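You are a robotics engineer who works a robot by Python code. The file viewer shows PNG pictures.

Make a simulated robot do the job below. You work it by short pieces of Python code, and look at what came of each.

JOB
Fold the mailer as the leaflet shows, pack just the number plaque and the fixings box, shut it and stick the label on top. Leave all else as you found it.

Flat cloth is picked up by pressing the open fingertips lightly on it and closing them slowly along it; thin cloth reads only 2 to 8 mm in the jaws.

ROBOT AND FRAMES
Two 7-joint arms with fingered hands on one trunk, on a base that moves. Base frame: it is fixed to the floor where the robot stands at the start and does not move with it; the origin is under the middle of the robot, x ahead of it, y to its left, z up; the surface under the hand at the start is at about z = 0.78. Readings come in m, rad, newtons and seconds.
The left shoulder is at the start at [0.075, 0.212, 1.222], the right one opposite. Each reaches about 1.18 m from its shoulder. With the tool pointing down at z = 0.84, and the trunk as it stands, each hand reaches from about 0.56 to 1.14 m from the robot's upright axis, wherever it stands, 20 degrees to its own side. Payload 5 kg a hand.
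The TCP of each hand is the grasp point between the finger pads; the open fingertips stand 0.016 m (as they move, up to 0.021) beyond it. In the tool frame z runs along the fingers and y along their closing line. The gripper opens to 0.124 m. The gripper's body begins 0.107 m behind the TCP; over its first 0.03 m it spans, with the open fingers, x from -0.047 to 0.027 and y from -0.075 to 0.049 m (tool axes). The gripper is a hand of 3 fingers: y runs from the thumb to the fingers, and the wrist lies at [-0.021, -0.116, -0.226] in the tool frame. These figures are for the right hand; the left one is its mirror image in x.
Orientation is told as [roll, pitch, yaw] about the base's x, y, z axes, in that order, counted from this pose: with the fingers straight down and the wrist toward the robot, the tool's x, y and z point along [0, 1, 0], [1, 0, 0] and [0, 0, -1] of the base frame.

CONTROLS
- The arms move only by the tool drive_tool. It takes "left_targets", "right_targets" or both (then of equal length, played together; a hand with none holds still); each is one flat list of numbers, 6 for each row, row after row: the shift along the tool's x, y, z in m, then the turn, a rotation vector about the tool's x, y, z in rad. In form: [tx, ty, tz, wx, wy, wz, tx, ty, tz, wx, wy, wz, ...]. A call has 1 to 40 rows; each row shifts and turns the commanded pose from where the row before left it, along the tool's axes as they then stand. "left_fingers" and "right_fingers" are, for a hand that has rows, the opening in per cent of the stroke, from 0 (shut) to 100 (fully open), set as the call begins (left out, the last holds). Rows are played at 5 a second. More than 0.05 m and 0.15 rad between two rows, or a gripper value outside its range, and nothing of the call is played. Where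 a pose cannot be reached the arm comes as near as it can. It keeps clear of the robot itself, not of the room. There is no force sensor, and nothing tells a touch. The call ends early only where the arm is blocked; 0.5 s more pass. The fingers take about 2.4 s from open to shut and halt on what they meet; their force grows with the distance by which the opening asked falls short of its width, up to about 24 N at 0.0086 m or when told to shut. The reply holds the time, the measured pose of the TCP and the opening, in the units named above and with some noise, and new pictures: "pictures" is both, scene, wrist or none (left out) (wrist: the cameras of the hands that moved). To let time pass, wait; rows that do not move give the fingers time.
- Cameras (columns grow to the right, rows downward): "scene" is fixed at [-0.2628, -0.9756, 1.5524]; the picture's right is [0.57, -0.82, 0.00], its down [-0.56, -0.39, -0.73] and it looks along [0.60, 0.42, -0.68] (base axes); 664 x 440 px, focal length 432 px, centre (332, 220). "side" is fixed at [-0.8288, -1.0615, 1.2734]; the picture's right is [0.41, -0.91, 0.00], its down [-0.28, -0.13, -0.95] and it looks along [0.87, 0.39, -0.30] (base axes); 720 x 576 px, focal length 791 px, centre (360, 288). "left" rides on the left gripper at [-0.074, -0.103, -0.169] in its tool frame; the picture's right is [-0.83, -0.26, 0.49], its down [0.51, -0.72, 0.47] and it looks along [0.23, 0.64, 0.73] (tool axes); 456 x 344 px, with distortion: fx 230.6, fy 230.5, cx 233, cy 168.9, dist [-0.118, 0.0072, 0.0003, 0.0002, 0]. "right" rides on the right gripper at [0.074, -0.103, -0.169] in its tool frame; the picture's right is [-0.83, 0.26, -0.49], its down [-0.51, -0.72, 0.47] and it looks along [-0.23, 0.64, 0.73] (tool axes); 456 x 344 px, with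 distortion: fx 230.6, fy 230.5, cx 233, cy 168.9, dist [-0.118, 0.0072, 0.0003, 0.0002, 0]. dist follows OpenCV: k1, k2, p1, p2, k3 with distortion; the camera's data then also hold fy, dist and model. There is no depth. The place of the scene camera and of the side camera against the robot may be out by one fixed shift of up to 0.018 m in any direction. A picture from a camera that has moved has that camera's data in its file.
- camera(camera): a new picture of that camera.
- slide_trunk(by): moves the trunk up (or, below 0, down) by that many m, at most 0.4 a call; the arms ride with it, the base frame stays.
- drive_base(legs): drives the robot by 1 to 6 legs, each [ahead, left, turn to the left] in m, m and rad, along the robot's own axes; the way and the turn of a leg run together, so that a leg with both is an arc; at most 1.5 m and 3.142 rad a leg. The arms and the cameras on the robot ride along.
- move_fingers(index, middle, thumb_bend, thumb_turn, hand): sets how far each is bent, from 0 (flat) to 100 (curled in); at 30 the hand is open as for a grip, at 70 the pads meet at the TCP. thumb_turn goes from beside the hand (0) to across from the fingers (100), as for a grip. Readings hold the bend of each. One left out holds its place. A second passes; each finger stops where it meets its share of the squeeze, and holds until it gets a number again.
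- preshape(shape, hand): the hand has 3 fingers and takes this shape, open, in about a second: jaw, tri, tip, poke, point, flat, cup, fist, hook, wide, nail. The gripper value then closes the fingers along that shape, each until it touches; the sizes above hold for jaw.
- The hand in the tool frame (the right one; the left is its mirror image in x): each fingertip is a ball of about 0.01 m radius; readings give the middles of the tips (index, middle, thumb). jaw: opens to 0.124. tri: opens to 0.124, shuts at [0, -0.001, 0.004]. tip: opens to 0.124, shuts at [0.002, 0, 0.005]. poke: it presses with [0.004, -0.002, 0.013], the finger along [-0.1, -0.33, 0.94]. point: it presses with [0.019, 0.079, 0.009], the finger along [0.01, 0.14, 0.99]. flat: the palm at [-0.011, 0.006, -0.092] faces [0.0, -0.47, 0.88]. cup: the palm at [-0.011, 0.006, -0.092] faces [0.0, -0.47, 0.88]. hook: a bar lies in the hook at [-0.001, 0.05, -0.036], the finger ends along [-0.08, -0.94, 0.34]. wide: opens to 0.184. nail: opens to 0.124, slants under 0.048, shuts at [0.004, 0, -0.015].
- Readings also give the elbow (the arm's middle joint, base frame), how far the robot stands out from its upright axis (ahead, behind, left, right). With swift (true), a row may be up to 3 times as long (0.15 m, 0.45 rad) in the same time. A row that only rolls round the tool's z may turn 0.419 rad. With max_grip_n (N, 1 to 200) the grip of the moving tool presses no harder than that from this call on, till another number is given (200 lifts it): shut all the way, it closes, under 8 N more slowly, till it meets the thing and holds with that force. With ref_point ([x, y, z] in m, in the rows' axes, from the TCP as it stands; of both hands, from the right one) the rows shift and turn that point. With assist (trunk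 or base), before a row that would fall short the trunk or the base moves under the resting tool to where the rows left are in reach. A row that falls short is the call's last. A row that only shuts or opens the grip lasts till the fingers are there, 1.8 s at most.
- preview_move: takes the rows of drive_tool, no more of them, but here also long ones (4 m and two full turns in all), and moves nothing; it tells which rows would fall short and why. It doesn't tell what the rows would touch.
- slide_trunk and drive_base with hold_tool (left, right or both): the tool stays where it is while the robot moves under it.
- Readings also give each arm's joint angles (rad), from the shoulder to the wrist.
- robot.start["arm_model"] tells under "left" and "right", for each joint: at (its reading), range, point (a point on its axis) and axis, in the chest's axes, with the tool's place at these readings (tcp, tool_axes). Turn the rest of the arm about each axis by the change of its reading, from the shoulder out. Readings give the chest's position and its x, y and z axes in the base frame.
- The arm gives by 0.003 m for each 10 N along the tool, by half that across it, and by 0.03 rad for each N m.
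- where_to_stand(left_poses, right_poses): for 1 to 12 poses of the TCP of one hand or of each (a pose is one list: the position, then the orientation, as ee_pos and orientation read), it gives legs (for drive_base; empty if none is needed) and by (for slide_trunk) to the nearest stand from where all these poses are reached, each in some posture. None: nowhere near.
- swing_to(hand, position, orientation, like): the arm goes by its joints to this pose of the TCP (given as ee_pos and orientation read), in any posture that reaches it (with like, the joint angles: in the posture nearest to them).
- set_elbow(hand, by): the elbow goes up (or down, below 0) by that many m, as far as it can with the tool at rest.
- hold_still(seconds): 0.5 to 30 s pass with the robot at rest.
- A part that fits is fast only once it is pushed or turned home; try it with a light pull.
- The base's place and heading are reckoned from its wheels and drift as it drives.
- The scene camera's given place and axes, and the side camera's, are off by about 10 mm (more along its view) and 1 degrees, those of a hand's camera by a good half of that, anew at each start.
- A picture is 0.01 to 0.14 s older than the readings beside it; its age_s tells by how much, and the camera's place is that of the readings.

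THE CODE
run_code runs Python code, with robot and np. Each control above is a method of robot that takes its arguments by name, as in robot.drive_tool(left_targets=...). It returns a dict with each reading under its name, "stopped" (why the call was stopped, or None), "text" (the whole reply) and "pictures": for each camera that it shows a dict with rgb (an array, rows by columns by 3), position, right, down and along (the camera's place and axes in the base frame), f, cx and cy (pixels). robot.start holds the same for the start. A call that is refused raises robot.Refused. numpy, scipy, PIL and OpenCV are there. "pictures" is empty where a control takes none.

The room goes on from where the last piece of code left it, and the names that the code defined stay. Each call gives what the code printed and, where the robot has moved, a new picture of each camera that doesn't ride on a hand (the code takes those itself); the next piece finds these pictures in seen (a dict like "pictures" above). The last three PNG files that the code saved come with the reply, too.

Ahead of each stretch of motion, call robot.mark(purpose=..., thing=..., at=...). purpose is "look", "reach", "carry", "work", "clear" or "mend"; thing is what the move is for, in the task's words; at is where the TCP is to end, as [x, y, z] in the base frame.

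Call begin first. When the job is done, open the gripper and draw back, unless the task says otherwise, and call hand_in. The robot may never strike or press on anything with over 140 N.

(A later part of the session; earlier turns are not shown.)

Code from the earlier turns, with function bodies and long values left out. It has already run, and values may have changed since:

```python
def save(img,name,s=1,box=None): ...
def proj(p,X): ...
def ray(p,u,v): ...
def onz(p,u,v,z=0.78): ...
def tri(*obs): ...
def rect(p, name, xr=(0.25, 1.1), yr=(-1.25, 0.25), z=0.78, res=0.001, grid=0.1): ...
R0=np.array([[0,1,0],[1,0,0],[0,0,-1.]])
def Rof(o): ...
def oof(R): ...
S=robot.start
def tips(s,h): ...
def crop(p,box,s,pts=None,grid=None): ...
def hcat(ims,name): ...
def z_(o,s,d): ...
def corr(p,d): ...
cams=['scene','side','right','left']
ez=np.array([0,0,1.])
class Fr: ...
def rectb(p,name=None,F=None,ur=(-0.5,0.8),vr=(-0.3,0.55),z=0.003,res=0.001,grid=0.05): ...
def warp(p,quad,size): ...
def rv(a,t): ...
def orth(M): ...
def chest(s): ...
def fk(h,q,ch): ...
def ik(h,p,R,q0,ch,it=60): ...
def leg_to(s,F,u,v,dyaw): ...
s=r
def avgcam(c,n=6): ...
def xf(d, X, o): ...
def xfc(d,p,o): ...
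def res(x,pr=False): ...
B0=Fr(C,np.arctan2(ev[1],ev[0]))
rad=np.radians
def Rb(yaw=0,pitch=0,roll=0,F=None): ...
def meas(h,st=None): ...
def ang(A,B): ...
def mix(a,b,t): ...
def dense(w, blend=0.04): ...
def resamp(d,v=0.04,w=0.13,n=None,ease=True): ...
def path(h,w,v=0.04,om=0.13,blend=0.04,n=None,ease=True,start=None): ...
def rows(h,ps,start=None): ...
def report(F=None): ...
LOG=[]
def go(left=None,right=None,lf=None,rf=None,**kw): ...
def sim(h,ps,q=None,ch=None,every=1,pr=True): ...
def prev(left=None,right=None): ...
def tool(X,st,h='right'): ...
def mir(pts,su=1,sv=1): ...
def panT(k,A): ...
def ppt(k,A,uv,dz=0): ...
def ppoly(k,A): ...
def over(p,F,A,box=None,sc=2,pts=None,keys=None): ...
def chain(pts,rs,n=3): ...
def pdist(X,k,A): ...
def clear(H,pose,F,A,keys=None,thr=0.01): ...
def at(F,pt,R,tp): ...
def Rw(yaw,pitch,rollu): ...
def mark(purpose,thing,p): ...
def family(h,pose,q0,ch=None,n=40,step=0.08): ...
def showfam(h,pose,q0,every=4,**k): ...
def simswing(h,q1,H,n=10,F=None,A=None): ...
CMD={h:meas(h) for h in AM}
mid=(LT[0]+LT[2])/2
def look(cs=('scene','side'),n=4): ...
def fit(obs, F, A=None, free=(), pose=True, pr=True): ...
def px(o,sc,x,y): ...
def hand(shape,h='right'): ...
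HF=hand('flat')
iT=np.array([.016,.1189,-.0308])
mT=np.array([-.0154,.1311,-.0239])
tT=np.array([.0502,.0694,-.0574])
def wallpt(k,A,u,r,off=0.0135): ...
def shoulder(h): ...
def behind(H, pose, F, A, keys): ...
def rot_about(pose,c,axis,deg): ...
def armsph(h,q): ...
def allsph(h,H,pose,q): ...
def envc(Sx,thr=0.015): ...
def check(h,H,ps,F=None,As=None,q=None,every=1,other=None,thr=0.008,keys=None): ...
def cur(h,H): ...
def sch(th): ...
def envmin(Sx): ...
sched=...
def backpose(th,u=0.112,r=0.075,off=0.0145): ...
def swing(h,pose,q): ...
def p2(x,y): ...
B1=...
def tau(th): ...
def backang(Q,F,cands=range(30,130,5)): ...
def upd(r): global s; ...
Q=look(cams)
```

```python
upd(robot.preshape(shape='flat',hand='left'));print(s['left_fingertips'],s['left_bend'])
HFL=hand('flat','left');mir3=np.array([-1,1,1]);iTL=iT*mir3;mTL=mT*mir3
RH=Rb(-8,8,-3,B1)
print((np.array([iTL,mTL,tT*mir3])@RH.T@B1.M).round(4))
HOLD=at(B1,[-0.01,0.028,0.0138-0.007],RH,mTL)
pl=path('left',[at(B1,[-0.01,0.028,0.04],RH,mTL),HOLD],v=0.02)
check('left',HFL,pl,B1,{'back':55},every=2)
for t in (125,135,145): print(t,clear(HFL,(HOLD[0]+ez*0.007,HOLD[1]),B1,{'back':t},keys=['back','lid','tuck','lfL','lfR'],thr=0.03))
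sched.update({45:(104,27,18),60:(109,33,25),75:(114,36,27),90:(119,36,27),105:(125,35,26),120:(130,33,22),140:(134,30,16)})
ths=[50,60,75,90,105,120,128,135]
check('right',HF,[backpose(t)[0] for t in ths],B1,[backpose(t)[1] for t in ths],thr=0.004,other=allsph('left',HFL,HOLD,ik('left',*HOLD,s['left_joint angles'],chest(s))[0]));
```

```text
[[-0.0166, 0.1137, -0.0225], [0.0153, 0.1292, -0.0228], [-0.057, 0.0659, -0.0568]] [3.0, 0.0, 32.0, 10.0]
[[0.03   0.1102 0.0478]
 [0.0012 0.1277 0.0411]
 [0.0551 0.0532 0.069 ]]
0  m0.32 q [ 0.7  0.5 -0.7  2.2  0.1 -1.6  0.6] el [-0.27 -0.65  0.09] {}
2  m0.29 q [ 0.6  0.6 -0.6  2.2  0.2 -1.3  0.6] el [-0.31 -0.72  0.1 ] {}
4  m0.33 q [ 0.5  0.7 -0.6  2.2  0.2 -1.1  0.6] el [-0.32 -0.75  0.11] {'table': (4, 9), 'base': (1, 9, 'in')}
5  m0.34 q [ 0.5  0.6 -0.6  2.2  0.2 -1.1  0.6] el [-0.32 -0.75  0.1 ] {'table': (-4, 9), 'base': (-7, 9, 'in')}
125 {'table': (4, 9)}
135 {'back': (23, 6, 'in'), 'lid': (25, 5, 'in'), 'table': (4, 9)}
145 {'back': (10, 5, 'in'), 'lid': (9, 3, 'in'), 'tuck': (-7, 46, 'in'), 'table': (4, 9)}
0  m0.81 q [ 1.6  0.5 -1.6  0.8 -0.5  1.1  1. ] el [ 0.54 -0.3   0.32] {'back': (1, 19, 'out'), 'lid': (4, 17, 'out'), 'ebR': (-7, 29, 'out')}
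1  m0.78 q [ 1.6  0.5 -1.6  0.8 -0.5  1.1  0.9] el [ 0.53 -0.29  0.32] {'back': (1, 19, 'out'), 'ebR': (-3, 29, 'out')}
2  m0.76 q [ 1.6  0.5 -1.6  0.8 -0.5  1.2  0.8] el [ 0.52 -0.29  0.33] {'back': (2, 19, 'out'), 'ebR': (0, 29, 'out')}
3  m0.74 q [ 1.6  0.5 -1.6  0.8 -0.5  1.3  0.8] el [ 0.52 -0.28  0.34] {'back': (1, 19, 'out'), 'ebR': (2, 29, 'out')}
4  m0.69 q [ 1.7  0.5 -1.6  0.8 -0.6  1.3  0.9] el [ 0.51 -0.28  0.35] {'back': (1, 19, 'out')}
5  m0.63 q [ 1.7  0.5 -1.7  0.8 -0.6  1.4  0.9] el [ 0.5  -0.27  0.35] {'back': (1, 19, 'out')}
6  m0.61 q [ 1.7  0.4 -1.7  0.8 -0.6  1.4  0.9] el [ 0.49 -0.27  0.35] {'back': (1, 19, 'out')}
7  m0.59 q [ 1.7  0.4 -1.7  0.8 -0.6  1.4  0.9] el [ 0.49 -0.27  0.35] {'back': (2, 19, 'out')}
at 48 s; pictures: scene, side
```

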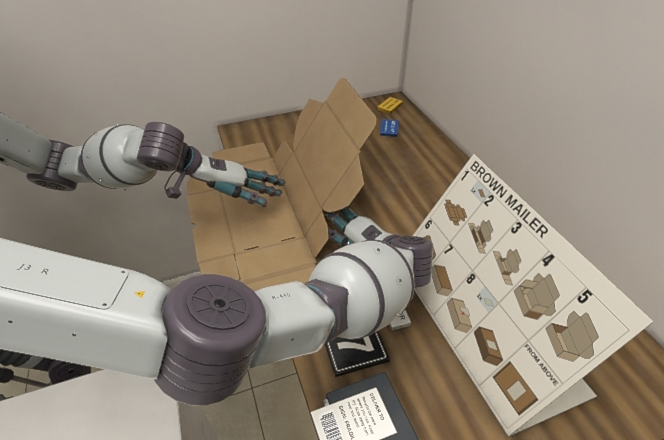

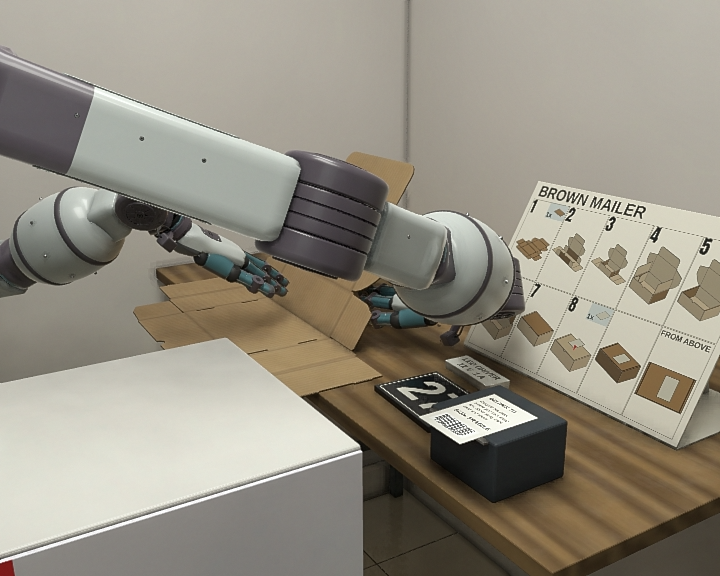

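```python
RH=Rb(-5,8,9,B1)
print((np.array([iTL,mTL,tT*mir3])@RH.T@B1.M).round(4))
HOLD=at(B1,[0.005,0.03,0.0138-0.007],RH,mTL)
mark('reach','mailer',HOLD[0])
go(left=path('left',[at(B1,[0.005,0.03,0.035],RH,mTL),HOLD],v=0.018));report(B1)
ths=[51,59,68,77,86,95,104,112,119,125,130,133,133,133]
mark('work','mailer back wall',backpose(133)[0][0])
go(right=[backpose(t)[0] for t in ths]);report(B1)
Qa=look(cams,3)
hcat([backang(Qa,B1,range(60,150,5)).resize((840,690)),over(Qa['side'],B1,{'back':128},(60,120,420,420),2.3)],'a.png')
```

```text
[[ 0.0305  0.1116  0.0442]
 [-0.0004  0.1267  0.044 ]
 [ 0.0637  0.0566  0.058 ]]
left tcp [ 0.0041 -0.0974 -0.0374] err [-1.3 -0.6 -0.2] rot [ 0.018 -0.003 -0.001] w 0.0 elbow [-0.29 -0.72  0.09] q [0.539, 0.578, -0.73, 2.169, -0.093, -1.278, 0.668]
   tips [[0.0359, 0.0155, 0.0112], [0.0038, 0.03, 0.011], [0.0687, -0.0421, 0.0225]] [0.0, 0.0, 70.0, 0.0]
right tcp [ 0.1966  0.2104 -0.0198] err [-1.   0.2  0.1] rot [-0.     0.006 -0.001] w 0.119 elbow [ 0.55 -0.3   0.32] q [1.56, 0.567, -1.587, 0.894, -0.468, 1.012, 1.004]
   tips [[0.1119, 0.1501, 0.0469], [0.091, 0.1772, 0.0559], [0.1738, 0.1301, 0.041]] [1.0, 0.0, 71.0, 0.0]
left tcp [ 0.0044 -0.0962 -0.0371] err [-1.   0.5  0.1] rot [ 0.026 -0.001 -0.005] w 0.0 elbow [-0.29 -0.72  0.09] q [0.538, 0.579, -0.731, 2.173, -0.098, -1.269, 0.668]
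   tips [[0.0357, 0.0146, 0.0102], [0.0051, 0.0289, 0.01], [0.0693, -0.0417, 0.0231]] [0.0, 0.0, 70.0, 0.0]
right tcp [0.1634 0.1417 0.0061] err [-0.5  0.2 -0. ] rot [-0.007  0.002 -0.007] w 0.119 elbow [ 0.49 -0.27  0.35] q [1.663, 0.433, -1.689, 0.815, -0.609, 1.422, 0.935]
   tips [[0.1129, 0.0455, 0.075], [0.0794, 0.0614, 0.0731], [0.1758, 0.0613, 0.0697]] [0.0, 0.0, 32.0, 0.0]
at 53 s; pictures: scene, side, a.png
```

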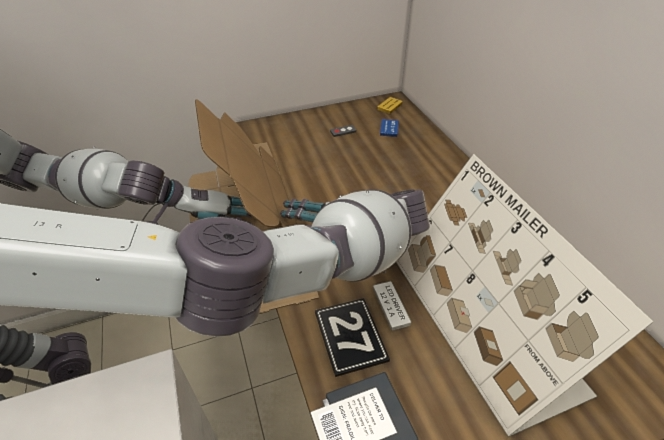

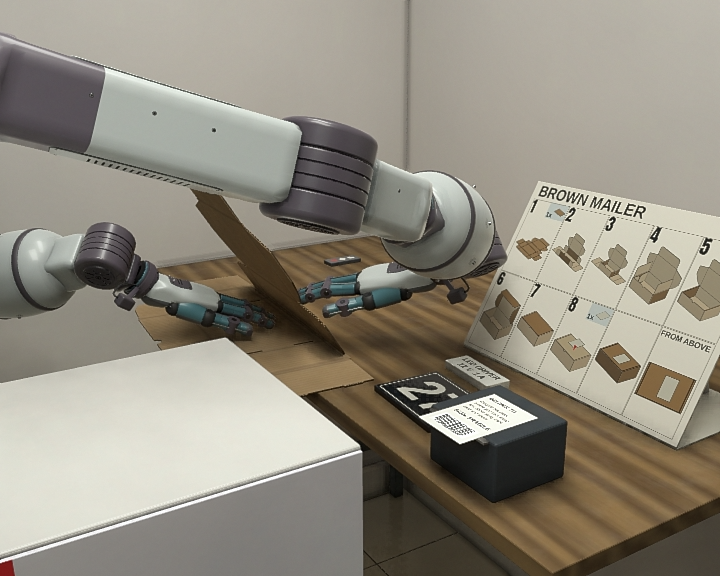

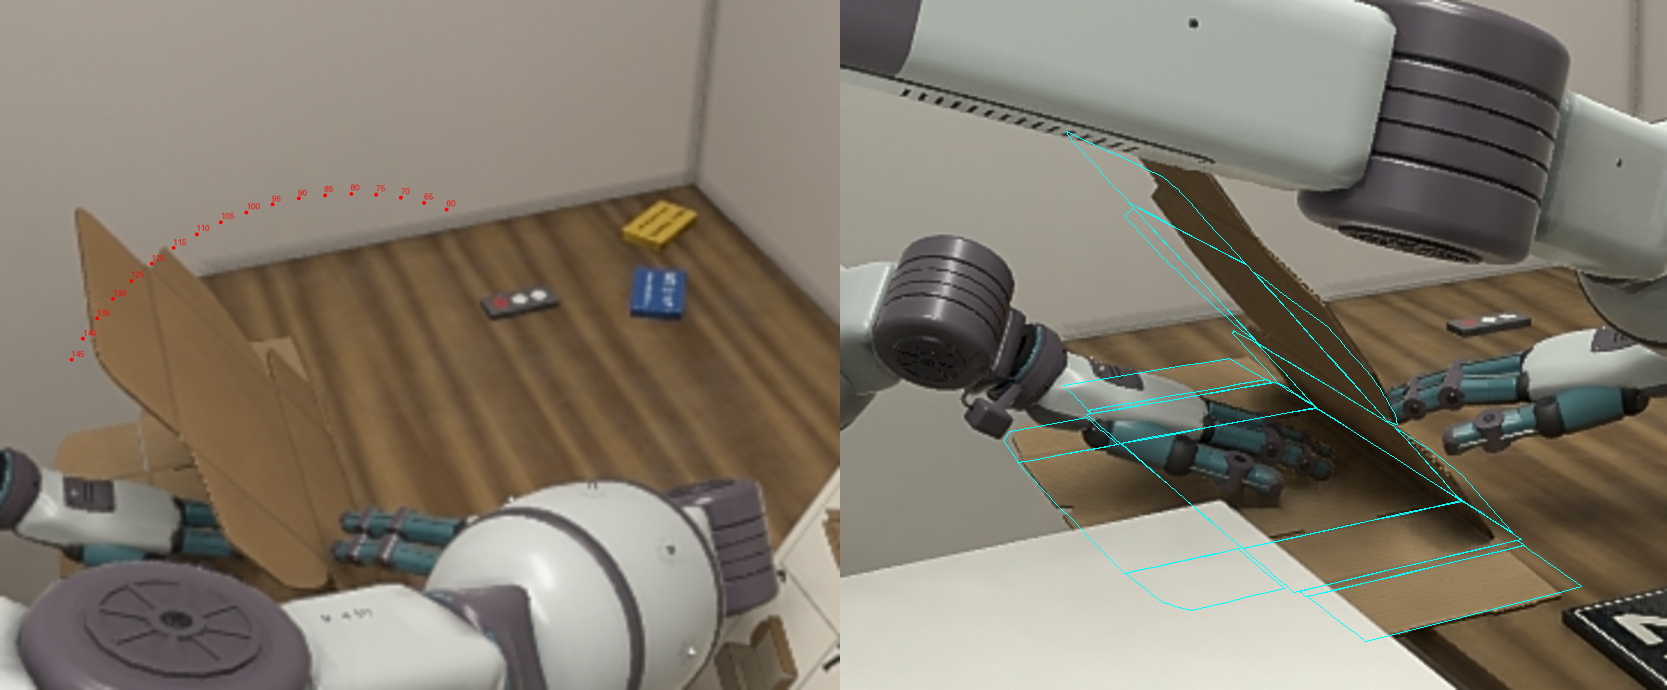

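```python
Q=Qa
hcat([over(Q['left'],B1,{'back':121},sc=2),over(Q['right'],B1,{'back':121},sc=2)],'a.png')
over(Q['side'],B1,{'back':121},(120,170,400,410),5,keys=['base','siR','siL','efL']).save('b.png')
over(Q['scene'],B1,{'back':121},(170,85,340,325),4.5,keys=['base','siR','siL','efL']).save('c.png')
```

```text
at 53 s; pictures: a.png, b.png, c.png
```

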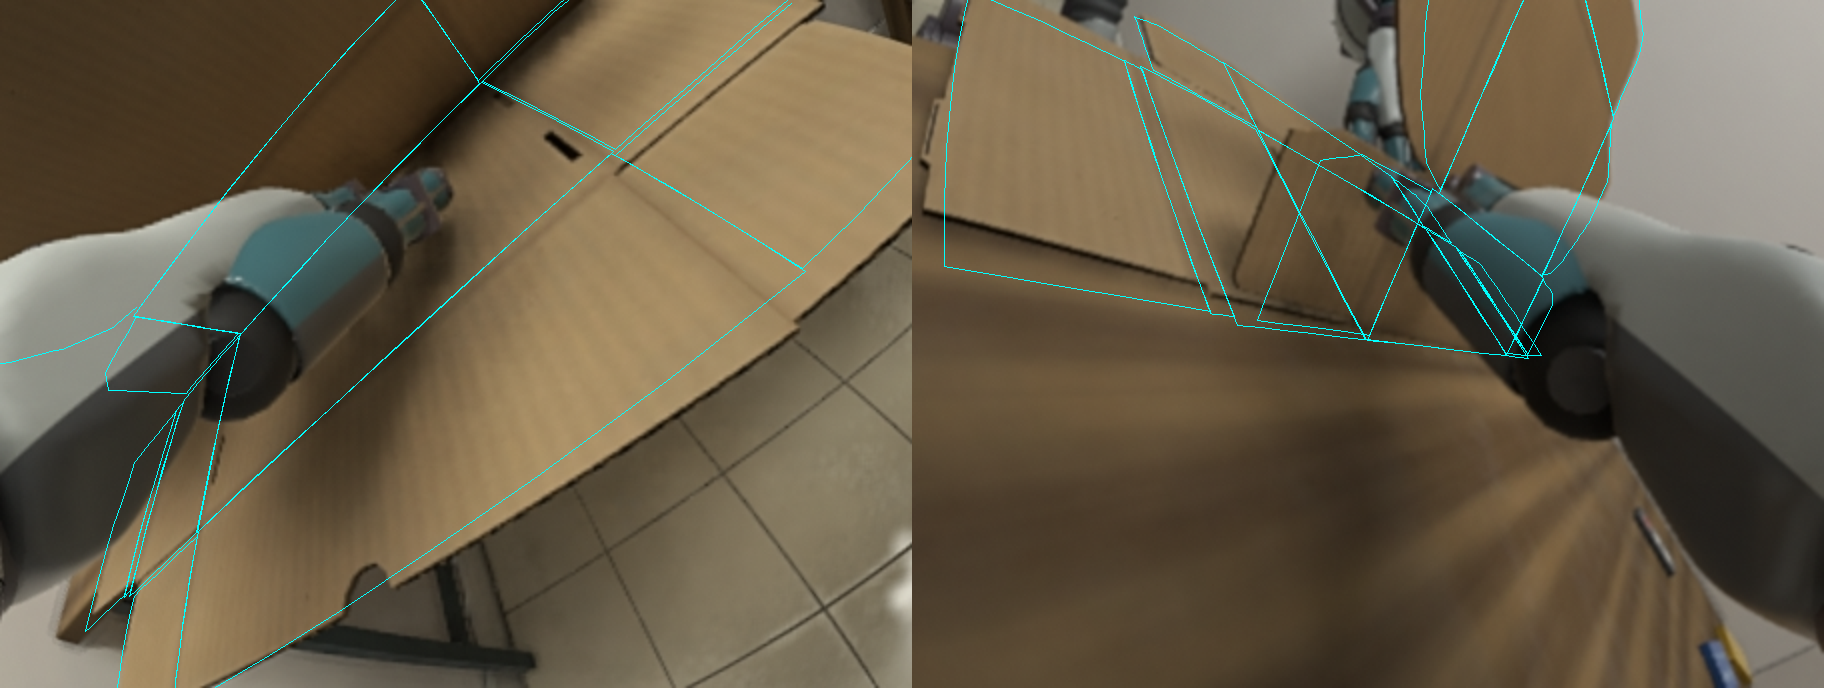

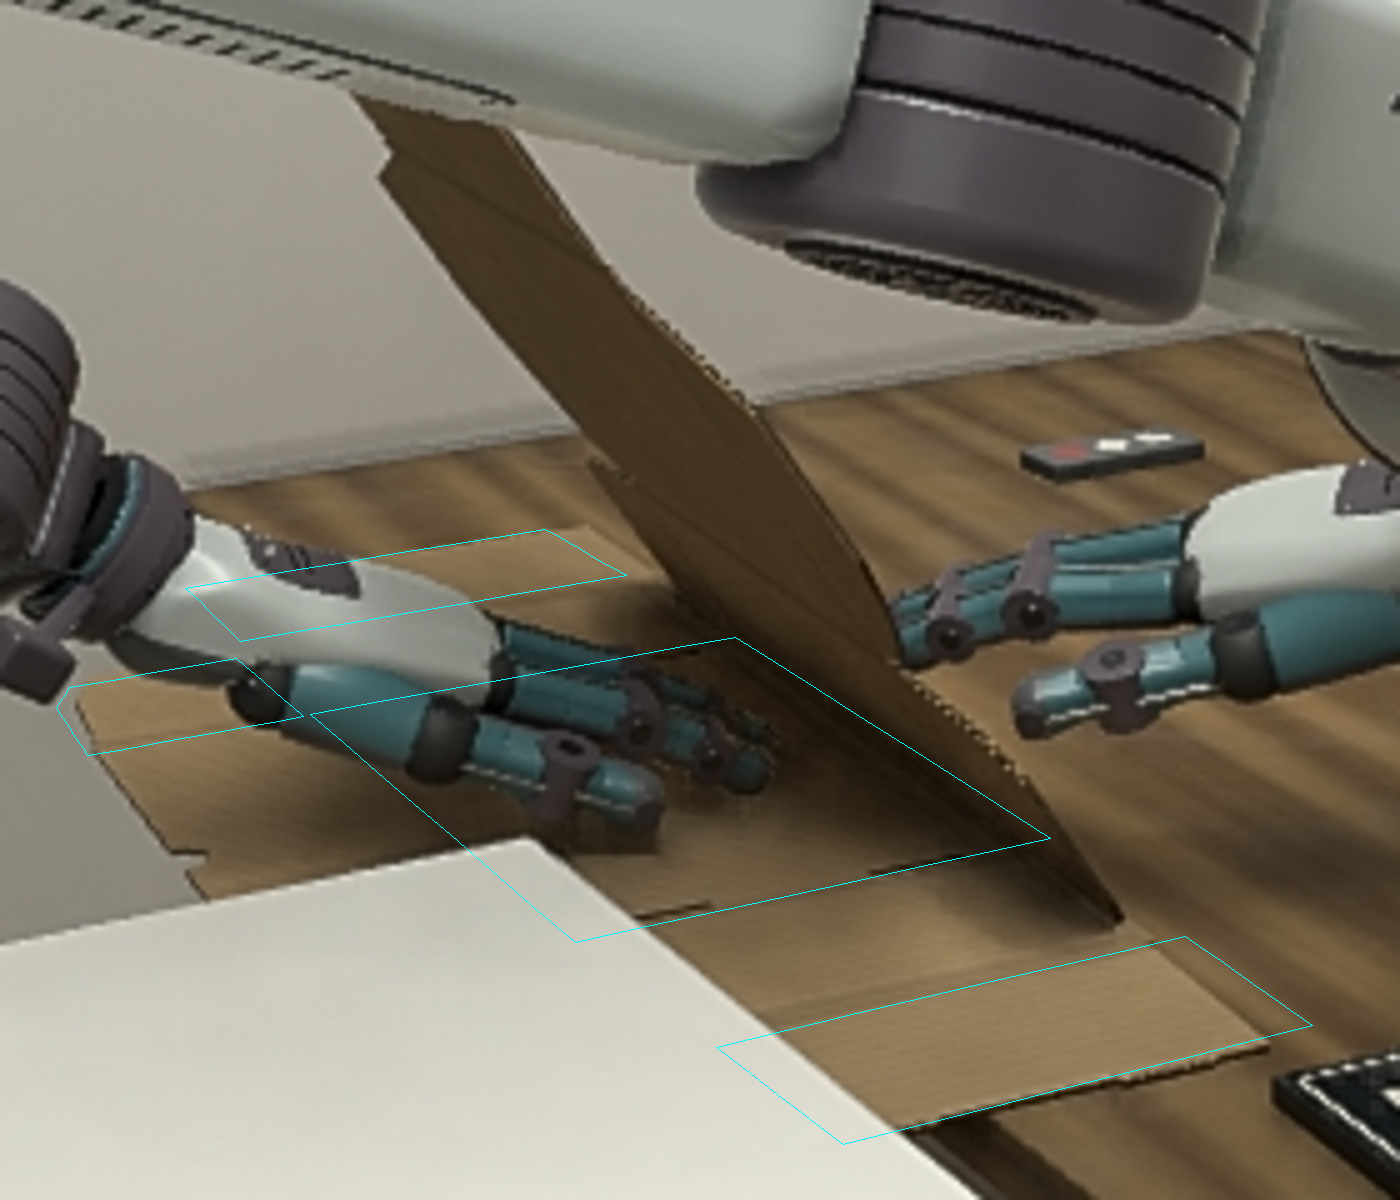

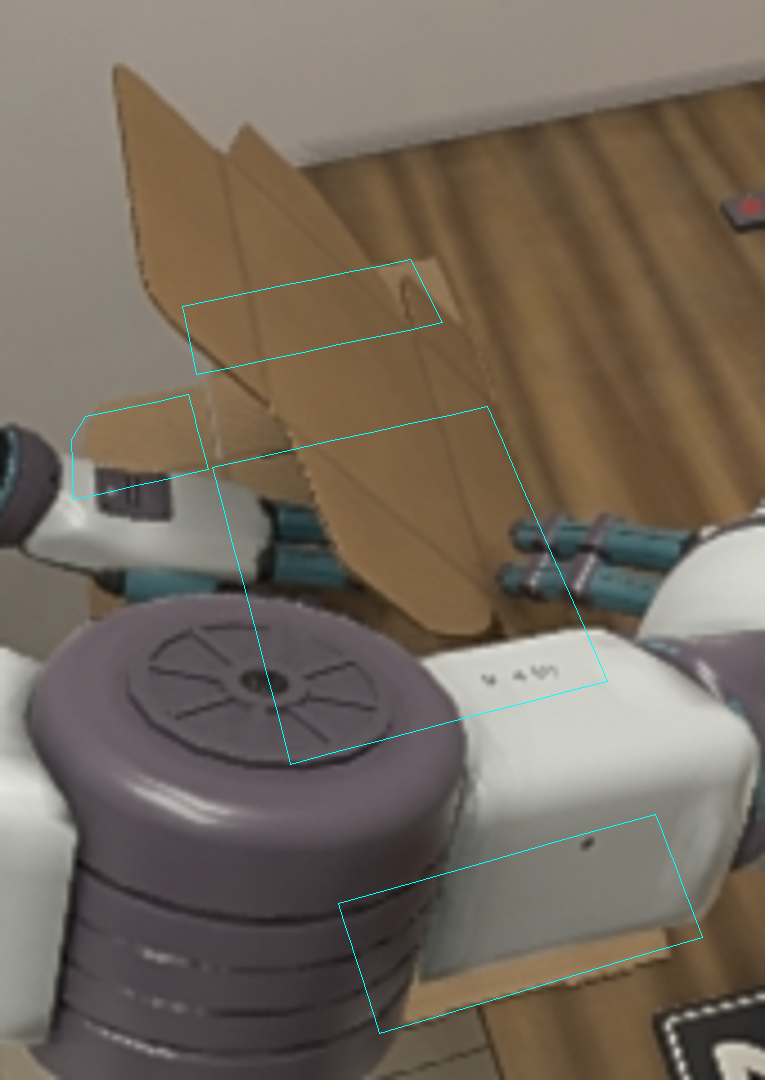

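```python
L_,R_,Sd,Sc=Q['left'],Q['right'],Q['side'],Q['scene'];o1=(120,170);o2=(170,85);z2=(0,0)
B1,A=fit([(L_,'base',(.131,-.089),px(z2,2,621,172)),(L_,'base',(.126,-.028),px(z2,2,548,133)),(L_,'base',(.126,-.063),px(z2,2,578,158)),(L_,'front',(.13,-.174),px(z2,2,798,325)),(R_,'siR',(.313,.08),px(z2,2,924-912,210)),(Sd,'siR',(.313,.08),px(o1,5,1270,1046)),(Sd,'siL',(-.313,.08),px(o1,5,586,526)),(Sd,'base',(.126,-.028),px(o1,5,710,905)),(Sc,'siL',(-.313,.08),px(o2,4.5,436,258)),(Sc,'siR',(.313,.08),px(o2,4.5,668,957)),(Sc,'lid',(-.12,.343),px(o2,4.5,224,153)),(Sc,'lid',(.12,.343),px(o2,4.5,275,410)),(Sc,'lfL',(-.202,.308),px(o2,4.5,245,123)),(Sd,'lfL',(-.202,.308),px(o1,5,379,177))],B1,{'back':121},free=('back',))
print(clear(HF,meas('right'),B1,A,thr=0.02,keys=['back','lid','ebR']))
```

```text
res [[-2.0, -1.2], [-1.5, -1.1], [-1.2, -1.3], [1.0, -0.1], [1.6, -1.7], [-0.8, -0.3], [-0.2, 0.1], [0.3, -0.1], [-0.3, 0.3], [-0.2, -0.3], [-0.3, 0.6], [0.4, 1.2], [1.0, 0.5], [1.1, 0.2]] 
frame [-0.0005 -0.1566  0.    ] yaw -3.60 {'back': 122.2}
{'back': (-5, 19, 'out'), 'lid': (5, 19, 'out'), 'ebR': (9, 29, 'out')}
at 53 s; pictures: none, as the robot has not moved
```

```python
HOLD=(HOLD[0]-ez*0.007,HOLD[1])
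def bp(t,u=0.10,r=0.072): return backpose(t,u,r,0.0100)[0]
pr=[CMD['right'],bp(125,0.107),bp(129),bp(131.5),bp(131.5)]
go(left=[mix(CMD['left'],HOLD,0.6),HOLD],right=pr);report(B1)
Qa=look(('scene',),3)
pr=[bp(t,u) for t,u in [(126,.1),(117,.103),(107,.106),(97,.11),(87,.115),(77,.12),(68,.125),(64,.127)]]
mark('clear','mailer back wall',pr[-1][0])
go(right=pr)
Q=look(cams,3)
hcat([backang(Qa,B1,range(60,150,5)).resize((840,690)),backang(Q,B1,range(60,150,5)).resize((840,690))],'a.png')
```

```text
left tcp [ 0.0091 -0.094  -0.0402] err [-1.4  0.6  4. ] rot [ 0.05  -0.005 -0.008] w 0.0 elbow [-0.29 -0.73  0.09] q [0.522, 0.583, -0.73, 2.166, -0.124, -1.232, 0.681]
   tips [[0.0339, 0.0178, 0.0097], [0.0018, 0.0312, 0.0104], [0.0706, -0.0375, 0.0217]] [0.0, 0.0, 70.0, 0.0]
right tcp [0.1469 0.1461 0.0027] err [0.3 1.3 0.5] rot [-0.011  0.006 -0.003] w 0.119 elbow [ 0.49 -0.27  0.35] q [1.655, 0.435, -1.686, 0.841, -0.609, 1.396, 0.939]
   tips [[0.0999, 0.0492, 0.0656], [0.0683, 0.061, 0.0703], [0.1645, 0.0664, 0.066]] [0.0, 0.0, 32.0, 0.0]
at 56 s; pictures: scene, side, a.png
```

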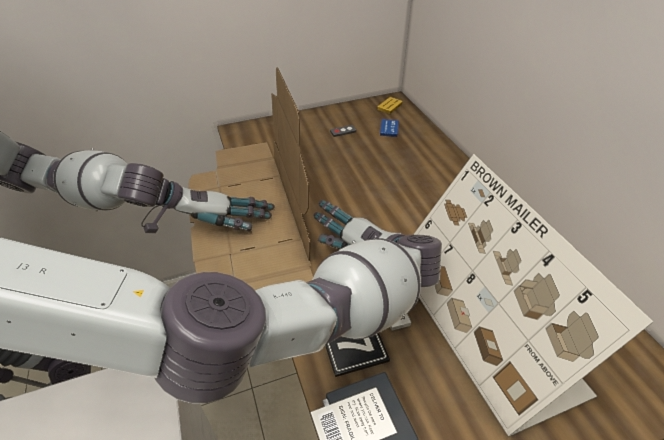

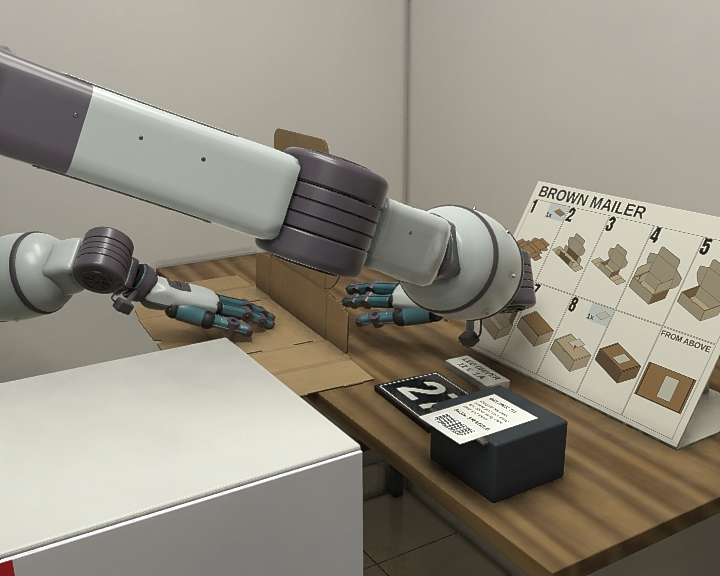

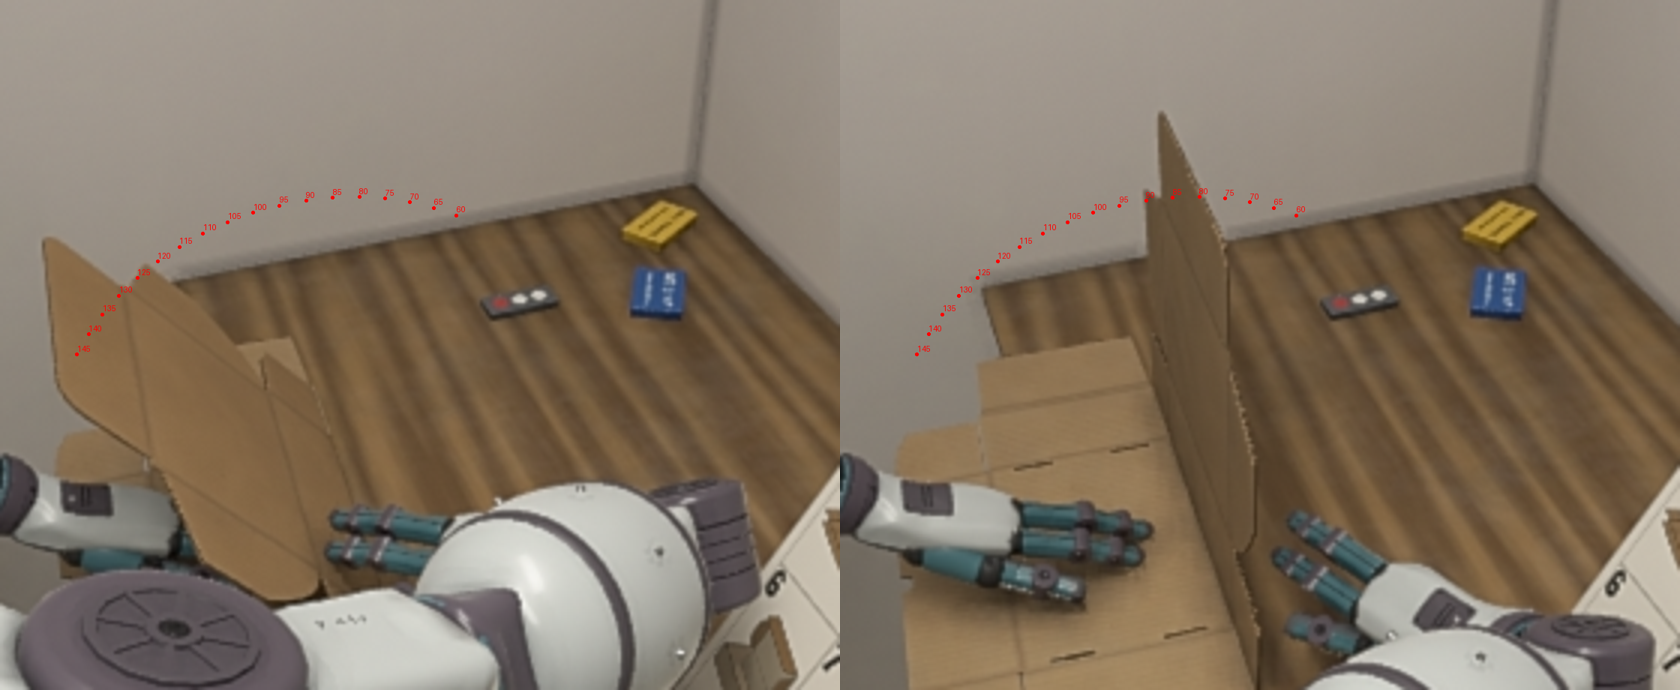

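```python
AA={'back':87,'ebR':8}
H65L=hand(0.65,'left')
def Rjaw(yaw,F,roll=12,h='left'):
    g=1 if h=='left' else -1
    return rv(ez,F.yaw+rad(yaw))@rv([0,1,0],-rad(1.7))@rv([1,0,0],rad(g*roll))@R0
RJ=Rjaw(-88,B1)
up=(B1.w([-0.04,-0.06,0.12]),Rb(-45,0,8,B1))
pl1=path('left',[(CMD['left'][0]+ez*0.05,CMD['left'][1]),up],v=0.04)
HOLD=at(B1,[-0.04,0.008,0.0138-0.0045],RJ,mid)
pl2=path('left',[at(B1,[-0.04,0.008,0.06],RJ,mid),at(B1,[-0.04,0.008,0.022],RJ,mid)],start=up,v=0.035)+[at(B1,[-0.04,0.008,0.014],RJ,mid),HOLD]
qs=check('left',HFL,pl1,B1,AA,every=3);print()
qs=check('left',hand('open','left'),pl2,B1,AA,q=qs[-1],every=3);qHold=qs[-1]
for t in (110,130,135): print(clear(H65L,HOLD,B1,{'back':87,'front':t},thr=0.03,keys=['front','efL','back','lid','lfL']))
def fp(t,u=0.05,r=0.07,off=0.0105):
    R=Rb(np.interp(t,[0,60,130],[38,36,30]),np.interp(t,[0,60,130],[10,8,-8]),0,B1)
    return at(B1,wallpt('front',{'front':t},u,r,off),R,mT)
rmid=at(B1,[0.27,0.0,0.15],Rb(80,5,0,B1),mT)
pr1=path('right',[at(B1,[0.235,0.15,0.11],Rw(100,22,12),mT),rmid],v=0.045)
f0=fp(-14)
pr2=path('right',[at(B1,[0.17,-0.2,0.11],Rb(50,5,0,B1),mT),at(B1,[0.07,-0.215,-0.015],Rb(38,10,0,B1),mT),f0],v=0.045,start=rmid)
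print();qs=check('right',HF,pr1+pr2,B1,AA,every=2,other=allsph('left',H65L,HOLD,qHold))
ths=[0,20,45,70,90,110,130];print()
check('right',HF,[fp(t) for t in ths],B1,[dict(AA,front=t) for t in ths],q=qs[-1],other=allsph('left',H65L,HOLD,qHold));
```

```text
0  m0.32 q [ 0.6  0.6 -0.7  2.2 -0.1 -1.3  0.6] el [-0.29 -0.71  0.09] {'table': (10, 9), 'base': (7, 9, 'in')}
3  m0.26 q [ 0.7  0.7 -0.7  2.3  0.3 -1.3  0.4] el [-0.35 -0.67  0.14] {}
6  m0.32 q [ 0.9  0.8 -0.7  2.2  0.8 -1.2  0.1] el [-0.4  -0.63  0.2 ] {'wallL': (-13, 54)}
8  m0.36 q [ 1.   0.8 -0.7  2.2  1.  -1.2 -0.1] el [-0.41 -0.62  0.22] {'wallL': (-23, 54)}

0  m0.39 q [ 1.   0.8 -0.7  2.1  1.  -1.2 -0.2] el [-0.41 -0.61  0.22] {'wallL': (-23, 54)}
3  m0.59 q [ 1.   0.8 -0.7  1.9  1.3 -1.2 -0.7] el [-0.4  -0.58  0.23] {'wallL': (-12, 54)}
6  m0.79 q [ 1.1  0.7 -0.8  1.7  1.5 -1.2 -1.2] el [-0.37 -0.55  0.22] {'wallL': (14, 54)}
9  m0.81 q [ 1.1  0.7 -0.8  1.7  1.4 -1.2 -1.2] el [-0.37 -0.56  0.21] {'table': (0, 29), 'base': (-3, 29, 'in')}
{'table': (1, 29)}
{'front': (10, 12, 'in'), 'table': (1, 29)}
{'front': (6, 12, 'in'), 'table': (1, 29)}

0  m0.88 q [ 1.6  0.6 -1.6  1.  -0.5  1.1  0.9] el [ 0.58 -0.31  0.33] {}
2  m0.94 q [ 1.6  0.8 -1.6  1.1 -0.5  1.1  1.1] el [ 0.65 -0.34  0.37] {}
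4  m0.85 q [ 1.7  1.  -1.7  1.4 -0.6  0.9  1.3] el [ 0.73 -0.4   0.41] {}
6  m0.70 q [ 1.9  1.2 -1.9  1.8 -0.8  0.7  1.7] el [ 0.78 -0.46  0.46] {}
8  m0.50 q [ 2.   1.3 -2.   2.  -1.1  0.6  2.2] el [ 0.81 -0.51  0.49] {}
10  m0.38 q [ 2.1  1.4 -2.1  2.1 -1.3  0.6  2.5] el [ 0.82 -0.53  0.49] {}
12  m0.00 q [ 0.8  1.4 -0.8  2.4 -1.9  0.7  3. ] el [ 0.83 -0.59  0.39] {}
14 e0.011 m0.00 q [ 0.2  0.8 -0.1  2.5 -2.2  1.2  3. ] el [ 0.72 -0.72  0.16] {'cab': (-90, 54)}
16 e0.064 m0.00 q [ 0.1  0.6 -0.1  2.5 -2.4  1.3  3. ] el [ 0.64 -0.78  0.1 ] {'cab': (-90, 54)}
18 e0.046 m0.00 q [-0.1  0.3 -0.3  2.5 -2.9  1.1  3. ] el [ 0.55 -0.89  0.08] {'cab': (-90, 54)}
20 e0.014 m0.00 q [-0.4 -0.4 -0.1  2.5 -2.9  1.1  2.2] el [ 0.22 -1.03  0.17] {}
22 e0.025 m0.00 q [-0.3 -0.4 -0.1  2.3 -2.9  1.   2.3] el [ 0.22 -1.    0.14] {'front': (-1, 6, 'out')}
23 e0.027 m0.00 q [-0.3 -0.4 -0.1  2.3 -2.9  1.   2.3] el [ 0.22 -0.99  0.13] {'front': (-7, 5, 'out')}

0 e0.030 m0.00 q [-0.3 -0.4 -0.1  2.3 -2.9  1.   2.3] el [ 0.22 -0.99  0.14] {'front': (-11, 7, 'out')}
1 e0.040 m0.00 q [-0.3 -0.4 -0.1  2.4 -2.9  1.1  2.3] el [ 0.22 -0.99  0.14] {'front': (-12, 6, 'out')}
2 e0.052 m0.00 q [-0.2 -0.4 -0.1  2.4 -2.9  1.1  2.3] el [ 0.22 -0.97  0.13] {'front': (-5, 6, 'out')}
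3 e0.070 m0.00 q [-0.1 -0.4 -0.1  2.5 -2.9  1.3  2.4] el [ 0.21 -0.94  0.1 ] {'front': (-3, 9, 'out')}
4 e0.091 m0.00 q [-0.  -0.4 -0.   2.5 -2.9  1.4  2.5] el [ 0.21 -0.89  0.08] {'front': (-3, 9, 'out')}
5 e0.110 m0.00 q [ 0.1 -0.4  0.   2.4 -2.9  1.6  2.5] el [ 0.2  -0.84  0.06] {'front': (-2, 9, 'out')}
6 e0.127 m0.00 q [ 0.2 -0.4  0.1  2.4 -2.9  1.7  2.6] el [ 0.2  -0.8   0.06] {'front': (-2, 9, 'out')}
at 56 s; pictures: none, as the robot has not moved
```

```python
_chest=chest;SH=[np.zeros(3)]
def chest(st): c=_chest(st);return c[0]+SH[0],c[1]
def shifted(po,d): return (po[0]+d,po[1])
step=B0.d([0.01,-0.095,0])
H65R=hand(0.65,'right');midR=mid*mir3
# before the step
l1=path('left',[shifted(CMD['left'],ez*0.045)],v=0.03)
r1=path('right',[at(B1,[0.245,0.14,0.12],Rw(100,18,10),mT),at(B1,[0.26,0.115,0.2],Rw(92,8,0),mT)],v=0.045)
qL=check('left',HFL,l1,B1,AA,every=9)[-1];qR=check('right',HF,r1,B1,AA,every=2)[-1]
SH[0]=step;Ls=shifted(l1[-1],step);Rs=shifted(r1[-1],step)
print('jaw here',clear(hand('open'),Rs,B1,AA,thr=0.04),envc(allsph('right',hand('open'),Rs,qR),0.04),B1.l(Rs[0]))
RJ=Rjaw(88,B1,h='right');HOLD=at(B1,[0.035,0.008,0.0138-0.0045],RJ,midR)
r2=path('right',[at(B1,[0.06,0.008,0.09],RJ,midR),at(B1,[0.035,0.008,0.022],RJ,midR)],start=Rs,v=0.04)+[at(B1,[0.035,0.008,0.014],RJ,midR),HOLD]
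qHold=check('right',hand('open'),r2,B1,AA,q=qR,every=3)[-1];OH=allsph('right',H65R,HOLD,qHold)
def fp(t,u=-0.02,r=0.07,off=0.0105):
    R=Rb(np.interp(t,[0,60,130],[-8,-8,-8]),np.interp(t,[0,60,130],[14,10,-4]),0,B1)
    return at(B1,wallpt('front',{'front':t},u,r,off),R,mTL)
f0=fp(-14);print()
l2=path('left',[at(B1,[-0.01,-0.2,0.05],fp(0)[1],mTL),at(B1,[-0.02,-0.205,-0.028],fp(0)[1],mTL),f0],start=Ls,v=0.035,blend=0.025)
qs=check('left',HFL,l2,B1,AA,q=qL,every=2,other=OH)
ths=[0,20,45,70,90,110,130];print()
qs=check('left',HFL,[fp(t) for t in ths],B1,[dict(AA,front=t) for t in ths],q=qs[-1],other=OH)
SH[0]=np.zeros(3)
```

```text
0  m0.33 q [ 0.6  0.6 -0.7  2.2 -0.1 -1.3  0.7] el [-0.29 -0.71  0.09] {'table': (4, 9), 'base': (1, 9, 'in')}
2  m0.28 q [ 0.6  0.6 -0.7  2.2 -0.  -1.4  0.6] el [-0.29 -0.7   0.09] {}
0  m0.89 q [ 1.6  0.6 -1.6  1.  -0.5  1.1  0.9] el [ 0.58 -0.31  0.34] {}
2  m0.92 q [ 1.7  0.8 -1.6  1.2 -0.5  1.   1.1] el [ 0.66 -0.34  0.38] {}
4  m0.83 q [ 1.8  1.  -1.7  1.3 -0.6  1.   1.4] el [ 0.71 -0.38  0.42] {}
6  m0.74 q [ 1.9  1.1 -1.8  1.5 -0.7  1.   1.7] el [ 0.74 -0.41  0.48] {}
7  m0.72 q [ 2.   1.1 -1.8  1.6 -0.8  1.   1.8] el [ 0.75 -0.41  0.49] {}
jaw here {} {} [0.40334756 0.01784062 0.158087  ]
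0  m0.71 q [ 2.   1.1 -1.9  1.6 -0.8  0.9  1.8] el [ 0.75 -0.5   0.49] {}
3  m0.63 q [ 2.   0.9 -1.9  1.7 -1.   0.7  2.1] el [ 0.7  -0.45  0.49] {}
6  m0.49 q [ 2.1  0.7 -2.1  1.7 -1.2  0.5  2.4] el [ 0.62 -0.39  0.52] {}
9  m0.18 q [ 2.2  0.4 -2.3  1.6 -1.4  0.2  2.8] el [ 0.49 -0.34  0.55] {}
12  m0.14 q [ 2.1  0.3 -2.3  1.5 -1.5  0.2  2.9] el [ 0.46 -0.34  0.52] {'table': (5, 29), 'base': (2, 29, 'in')}
13  m0.14 q [ 2.1  0.3 -2.3  1.5 -1.5  0.2  2.9] el [ 0.46 -0.34  0.52] {'table': (0, 29), 'base': (-3, 29, 'in')}

0  m0.24 q [ 0.5  0.6 -0.7  2.3 -0.  -1.3  0.7] el [-0.3  -0.82  0.1 ] {}
2  m0.14 q [ 0.4  0.8 -0.6  2.4 -0.  -1.1  0.7] el [-0.35 -0.89  0.14] {}
4  m0.11 q [ 0.2  0.9 -0.6  2.4 -0.1 -0.9  0.8] el [-0.39 -0.96  0.19] {'wallL': (-9, 54)}
6  m0.24 q [ 0.2  0.9 -0.6  2.3 -0.1 -0.8  0.8] el [-0.38 -0.96  0.18] {'wallL': (6, 54)}
8  m0.29 q [ 0.3  0.8 -0.6  2.2 -0.  -0.8  0.8] el [-0.37 -0.93  0.16] {'wallL': (12, 54), 'front': (-4, 5, 'out')}

0  m0.25 q [ 0.3  0.9 -0.6  2.3 -0.  -0.8  0.8] el [-0.38 -0.93  0.17] {'wallL': (5, 54), 'front': (-11, 7, 'out')}
1  m0.20 q [ 0.3  0.9 -0.6  2.3  0.  -0.9  0.8] el [-0.39 -0.92  0.18] {'wallL': (-5, 54), 'front': (-9, 6, 'out')}
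2  m0.16 q [ 0.4  0.9 -0.6  2.4  0.1 -1.   0.7] el [-0.4  -0.89  0.18] {'wallL': (-12, 54), 'front': (-3, 7, 'out')}
3  m0.16 q [ 0.5  0.9 -0.6  2.4  0.3 -1.1  0.7] el [-0.4  -0.86  0.18] {'wallL': (-12, 54), 'front': (-2, 9, 'out')}
4  m0.18 q [ 0.6  0.9 -0.6  2.3  0.4 -1.2  0.7] el [-0.39 -0.82  0.18] {'wallL': (-7, 54), 'front': (-2, 9, 'out')}
5  m0.24 q [ 0.7  0.8 -0.7  2.3  0.5 -1.3  0.6] el [-0.38 -0.78  0.17] {'wallL': (4, 54), 'front': (-2, 9, 'out')}
6  m0.31 q [ 0.8  0.8 -0.7  2.2  0.6 -1.4  0.6] el [-0.37 -0.75  0.17] {'front': (-2, 9, 'out'), 'other': (21, 9, 12)}
at 56 s; pictures: none, as the robot has not moved
```

```python
SH[0]=step
famL=showfam('left',Ls,qL,every=3,n=25);print()
tgR=at(B1,[0.12,0.0,0.16],Rjaw(85,B1,h='right'),midR)
famR=showfam('right',tgR,[1.6,0.7,-1.6,1.8,1.6,-0.6,-0.4],every=4,n=25)
SH[0]=np.zeros(3)
```

```text
0 [ 0.23 -0.37 -0.03  2.23 -0.2  -1.24 -0.47] el [ 0.14 -0.89  0.05]
3 [ 0.24 -0.22 -0.11  2.23 -0.19 -1.27 -0.31] el [ 0.08 -0.89  0.03]
6 [ 0.27 -0.07 -0.2   2.23 -0.17 -1.3  -0.15] el [ 0.01 -0.89  0.02]
9 [ 0.3   0.07 -0.28  2.23 -0.15 -1.32  0.02] el [-0.06 -0.89  0.02]
12 [ 0.35  0.21 -0.38  2.23 -0.12 -1.35  0.18] el [-0.12 -0.87  0.02]
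15 [ 0.41  0.35 -0.48  2.23 -0.1  -1.36  0.34] el [-0.18 -0.85  0.04]
18 [ 0.49  0.47 -0.59  2.23 -0.06 -1.37  0.49] el [-0.24 -0.83  0.06]
21 [ 0.58  0.57 -0.71  2.23 -0.03 -1.38  0.64] el [-0.28 -0.8   0.09]
24 [ 0.69  0.66 -0.85  2.23 -0.01 -1.38  0.77] el [-0.32 -0.77  0.12]
27 [ 0.81  0.73 -0.99  2.23  0.02 -1.38  0.9 ] el [-0.35 -0.74  0.16]
30 [ 0.94  0.78 -1.15  2.23  0.05 -1.38  1.02] el [-0.37 -0.71  0.19]
33 [ 1.08  0.82 -1.3   2.23  0.07 -1.37  1.13] el [-0.39 -0.68  0.22]
36 [ 1.22  0.84 -1.46  2.23  0.09 -1.36  1.23] el [-0.4  -0.66  0.26]
39 [ 1.36  0.84 -1.62  2.23  0.11 -1.35  1.34] el [-0.4  -0.63  0.29]
42 [ 1.5   0.83 -1.79  2.23  0.13 -1.34  1.44] el [-0.4  -0.6   0.33]
45 [ 1.64  0.8  -1.94  2.23  0.15 -1.33  1.55] el [-0.39 -0.57  0.36]

0 [ 2.49  0.42 -2.55  1.79  2.44 -0.11 -0.82] el [ 0.51 -0.39  0.68]
4 [ 2.47  0.45 -2.51  1.79  2.2  -0.14 -0.61] el [ 0.52 -0.38  0.67]
8 [ 2.43  0.5  -2.44  1.79  1.97 -0.19 -0.42] el [ 0.54 -0.38  0.66]
12 [ 2.35  0.57 -2.31  1.79  1.76 -0.29 -0.29] el [ 0.57 -0.38  0.62]
16 [ 2.22  0.65 -2.12  1.79  1.62 -0.43 -0.24] el [ 0.6  -0.38  0.57]
20 [ 2.07  0.71 -1.91  1.79  1.51 -0.58 -0.25] el [ 0.62 -0.39  0.51]
24 [ 1.9   0.73 -1.69  1.79  1.43 -0.71 -0.27] el [ 0.63 -0.4   0.46]
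28 [ 1.74  0.74 -1.47  1.79  1.36 -0.84 -0.3 ] el [ 0.63 -0.41  0.4 ]
32 [ 1.57  0.71 -1.25  1.79  1.28 -0.98 -0.34] el [ 0.62 -0.42  0.35]
36 [ 1.41  0.65 -1.03  1.79  1.21 -1.11 -0.4 ] el [ 0.61 -0.43  0.29]
40 [ 1.27  0.57 -0.82  1.79  1.12 -1.26 -0.46] el [ 0.58 -0.45  0.24]
44 [ 1.16  0.45 -0.63  1.79  1.02 -1.4  -0.55] el [ 0.53 -0.47  0.19]
48 [ 1.07  0.31 -0.46  1.79  0.9  -1.54 -0.65] el [ 0.48 -0.49  0.15]
at 56 s; pictures: none, as the robot has not moved
```

```python
def simswing(h,q0,q1,H,F,A,other=None,n=9):
    for t in np.linspace(0,1,n):
        q=q0+(q1-q0)*t;p,R,pts,_=fk(h,q,chest(s));Sx=allsph(h,H,(p,R),q);o=envc(Sx,0.05);c=clear(H,(p,R),F,A,thr=0.05);c.pop('wall',None);o.update(c)
        if other is not None:
            dd=np.linalg.norm(Sx[:,None,:3]-other[None,:,:3],axis=2)-Sx[:,3:4]-other[None,:,3]
            if dd.min()<0.06:o['other']=round(dd.min()*1000)
        print(F.l(p).round(3),'el',B0.l(pts[3]).round(2),o)
SH[0]=step
qL2=famL[14];OL=allsph('left',HFL,Ls,qL2)
for zz in (0.16,):
    tgR=at(B1,[0.2,-0.01,zz],Rjaw(85,B1,h='right'),midR);qT,e=ik('right',*tgR,famR[24],chest(s));print(qT.round(2))
    simswing('right',qR,qT,hand('open'),B1,AA,OL)
r2=path('right',[at(B1,[0.06,0.008,0.09],RJ,midR),at(B1,[0.035,0.008,0.022],RJ,midR)],start=tgR,v=0.04)+[at(B1,[0.035,0.008,0.014],RJ,midR),HOLD]
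qHold=check('right',H65R,r2,B1,AA,q=qT,every=3)[-1];OH=allsph('right',H65R,HOLD,qHold)
def fp(t,u=-0.01,r=0.07,off=0.0105):
    R=Rb(0,np.interp(t,[0,60,130],[16,12,0]),0,B1)
    return at(B1,wallpt('front',{'front':t},u,r,off),R,mTL)
f0=fp(-14);print()
l2=path('left',[at(B1,[-0.005,-0.2,0.05],fp(0)[1],mTL),at(B1,[-0.01,-0.205,-0.028],fp(0)[1],mTL),f0],start=Ls,v=0.035,blend=0.025)
qs=check('left',HFL,l2,B1,AA,q=qL2,every=2,other=OH)
ths=[0,20,45,70,90,110,130];print()
qs=check('left',HFL,[fp(t) for t in ths],B1,[dict(AA,front=t) for t in ths],q=qs[-1],other=OH)
print(clear(H65R,HOLD,B1,dict(AA,front=131),thr=0.03))
SH[0]=np.zeros(3)
```

```text
[ 1.9   0.89 -1.69  1.88  1.5  -0.71 -0.38]
[0.403 0.018 0.158] el [ 0.76 -0.51  0.49] {}
[0.32  0.044 0.203] el [ 0.75 -0.5   0.48] {}
[0.262 0.076 0.248] el [ 0.74 -0.49  0.48] {}
[0.23  0.108 0.278] el [ 0.74 -0.48  0.48] {'tuck': (42, 19, 'in')}
[0.216 0.132 0.284] el [ 0.73 -0.47  0.48] {'tuck': (34, 19, 'out')}
[0.211 0.138 0.265] el [ 0.72 -0.46  0.47] {'tuck': (37, 16, 'out')}
[0.208 0.117 0.23 ] el [ 0.71 -0.46  0.47] {'lid': (20, 17, 'out'), 'tuck': (23, 16, 'out'), 'lfR': (15, 17, 'out')}
[0.204 0.067 0.192] el [ 0.7  -0.45  0.47] {'lid': (1, 6, 'in'), 'tuck': (14, 4, 'in'), 'lfR': (-10, 8, 'in')}
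[ 0.199 -0.008  0.165] el [ 0.69 -0.44  0.46] {}
0  m0.66 q [ 1.9  0.9 -1.7  1.9  1.5 -0.7 -0.4] el [ 0.68 -0.43  0.46] {}
3  m0.84 q [ 1.8  0.6 -1.7  1.7  1.4 -0.6 -0.3] el [ 0.58 -0.38  0.43] {}
6  m0.82 q [ 1.7  0.5 -1.7  1.5  1.4 -0.6 -0.3] el [ 0.53 -0.37  0.38] {'table': (12, 29)}
8  m0.82 q [ 1.7  0.5 -1.7  1.5  1.4 -0.6 -0.3] el [ 0.53 -0.37  0.38] {'table': (0, 29), 'base': (-3, 29, 'in')}

0  m0.24 q [ 0.3  0.3 -0.4  2.3 -0.1 -1.3  0.3] el [-0.17 -0.88  0.04] {}
2  m0.14 q [ 0.1  0.4 -0.4  2.4 -0.1 -1.2  0.4] el [-0.2  -0.97  0.06] {}
4  m0.11 q [-0.1  0.5 -0.3  2.4 -0.1 -0.9  0.4] el [-0.21 -1.05  0.09] {}
6  m0.24 q [-0.   0.4 -0.3  2.3 -0.1 -0.8  0.4] el [-0.2  -1.05  0.09] {}
8  m0.29 q [ 0.   0.4 -0.3  2.2 -0.1 -0.8  0.4] el [-0.2  -1.01  0.07] {'front': (-3, 5, 'out')}

0  m0.25 q [ 0.   0.4 -0.3  2.3 -0.1 -0.9  0.4] el [-0.2  -1.02  0.07] {'front': (-11, 7, 'out')}
1  m0.19 q [ 0.1  0.4 -0.3  2.3 -0.  -1.   0.4] el [-0.21 -1.    0.07] {'front': (-8, 6, 'out')}
2  m0.15 q [ 0.1  0.4 -0.3  2.4  0.  -1.1  0.4] el [-0.22 -0.98  0.07] {'front': (-2, 9, 'out')}
3  m0.14 q [ 0.2  0.4 -0.3  2.4  0.1 -1.3  0.4] el [-0.22 -0.93  0.06] {'front': (-3, 9, 'out')}
4  m0.17 q [ 0.4  0.4 -0.3  2.3  0.1 -1.4  0.4] el [-0.21 -0.88  0.05] {'front': (-2, 9, 'out')}
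5  m0.22 q [ 0.4  0.4 -0.4  2.3  0.2 -1.5  0.4] el [-0.21 -0.84  0.05] {'front': (-3, 9, 'out'), 'other': (38, 9, 11)}
6  m0.28 q [ 0.5  0.4 -0.4  2.2  0.2 -1.5  0.4] el [-0.2  -0.8   0.05] {'front': (-2, 9, 'out'), 'other': (18, 9, 12)}
{'base': (-3, 29, 'in'), 'front': (9, 12, 'in'), 'table': (1, 29)}
at 56 s; pictures: none, as the robot has not moved
```

```python
step=B0.d([0.01,-0.11,0])
mark('clear','mailer',r1[-1][0])
go(left=l1,right=r1)
upd(robot.set_elbow(hand='left',by=-0.05));report(B1)
```

```text
left tcp [ 0.0096 -0.0938 -0.0009] err [-0.9  0.8 -1.7] rot [-0.003 -0.003 -0.001] w 0.1192 elbow [-0.2  -0.75  0.05] q [0.422, 0.368, -0.49, 2.225, -0.084, -1.358, 0.36]
   tips [[0.0333, 0.0182, 0.042], [0.0019, 0.0332, 0.0428], [0.0708, -0.0337, 0.0578]] [1.0, 0.0, 70.0, 0.0]
right tcp [0.3885 0.1135 0.1607] err [1.1 1.5 2.6] rot [-0.001  0.    -0.002] w 0.0 elbow [ 0.75 -0.42  0.49] q [1.991, 1.093, -1.85, 1.566, -0.764, 0.979, 1.782]
   tips [[0.278, 0.0874, 0.2067], [0.2612, 0.1168, 0.2026], [0.3331, 0.0574, 0.2274]] [0.0, 0.0, 32.0, 0.0]
at 60 s; pictures: scene, side
```

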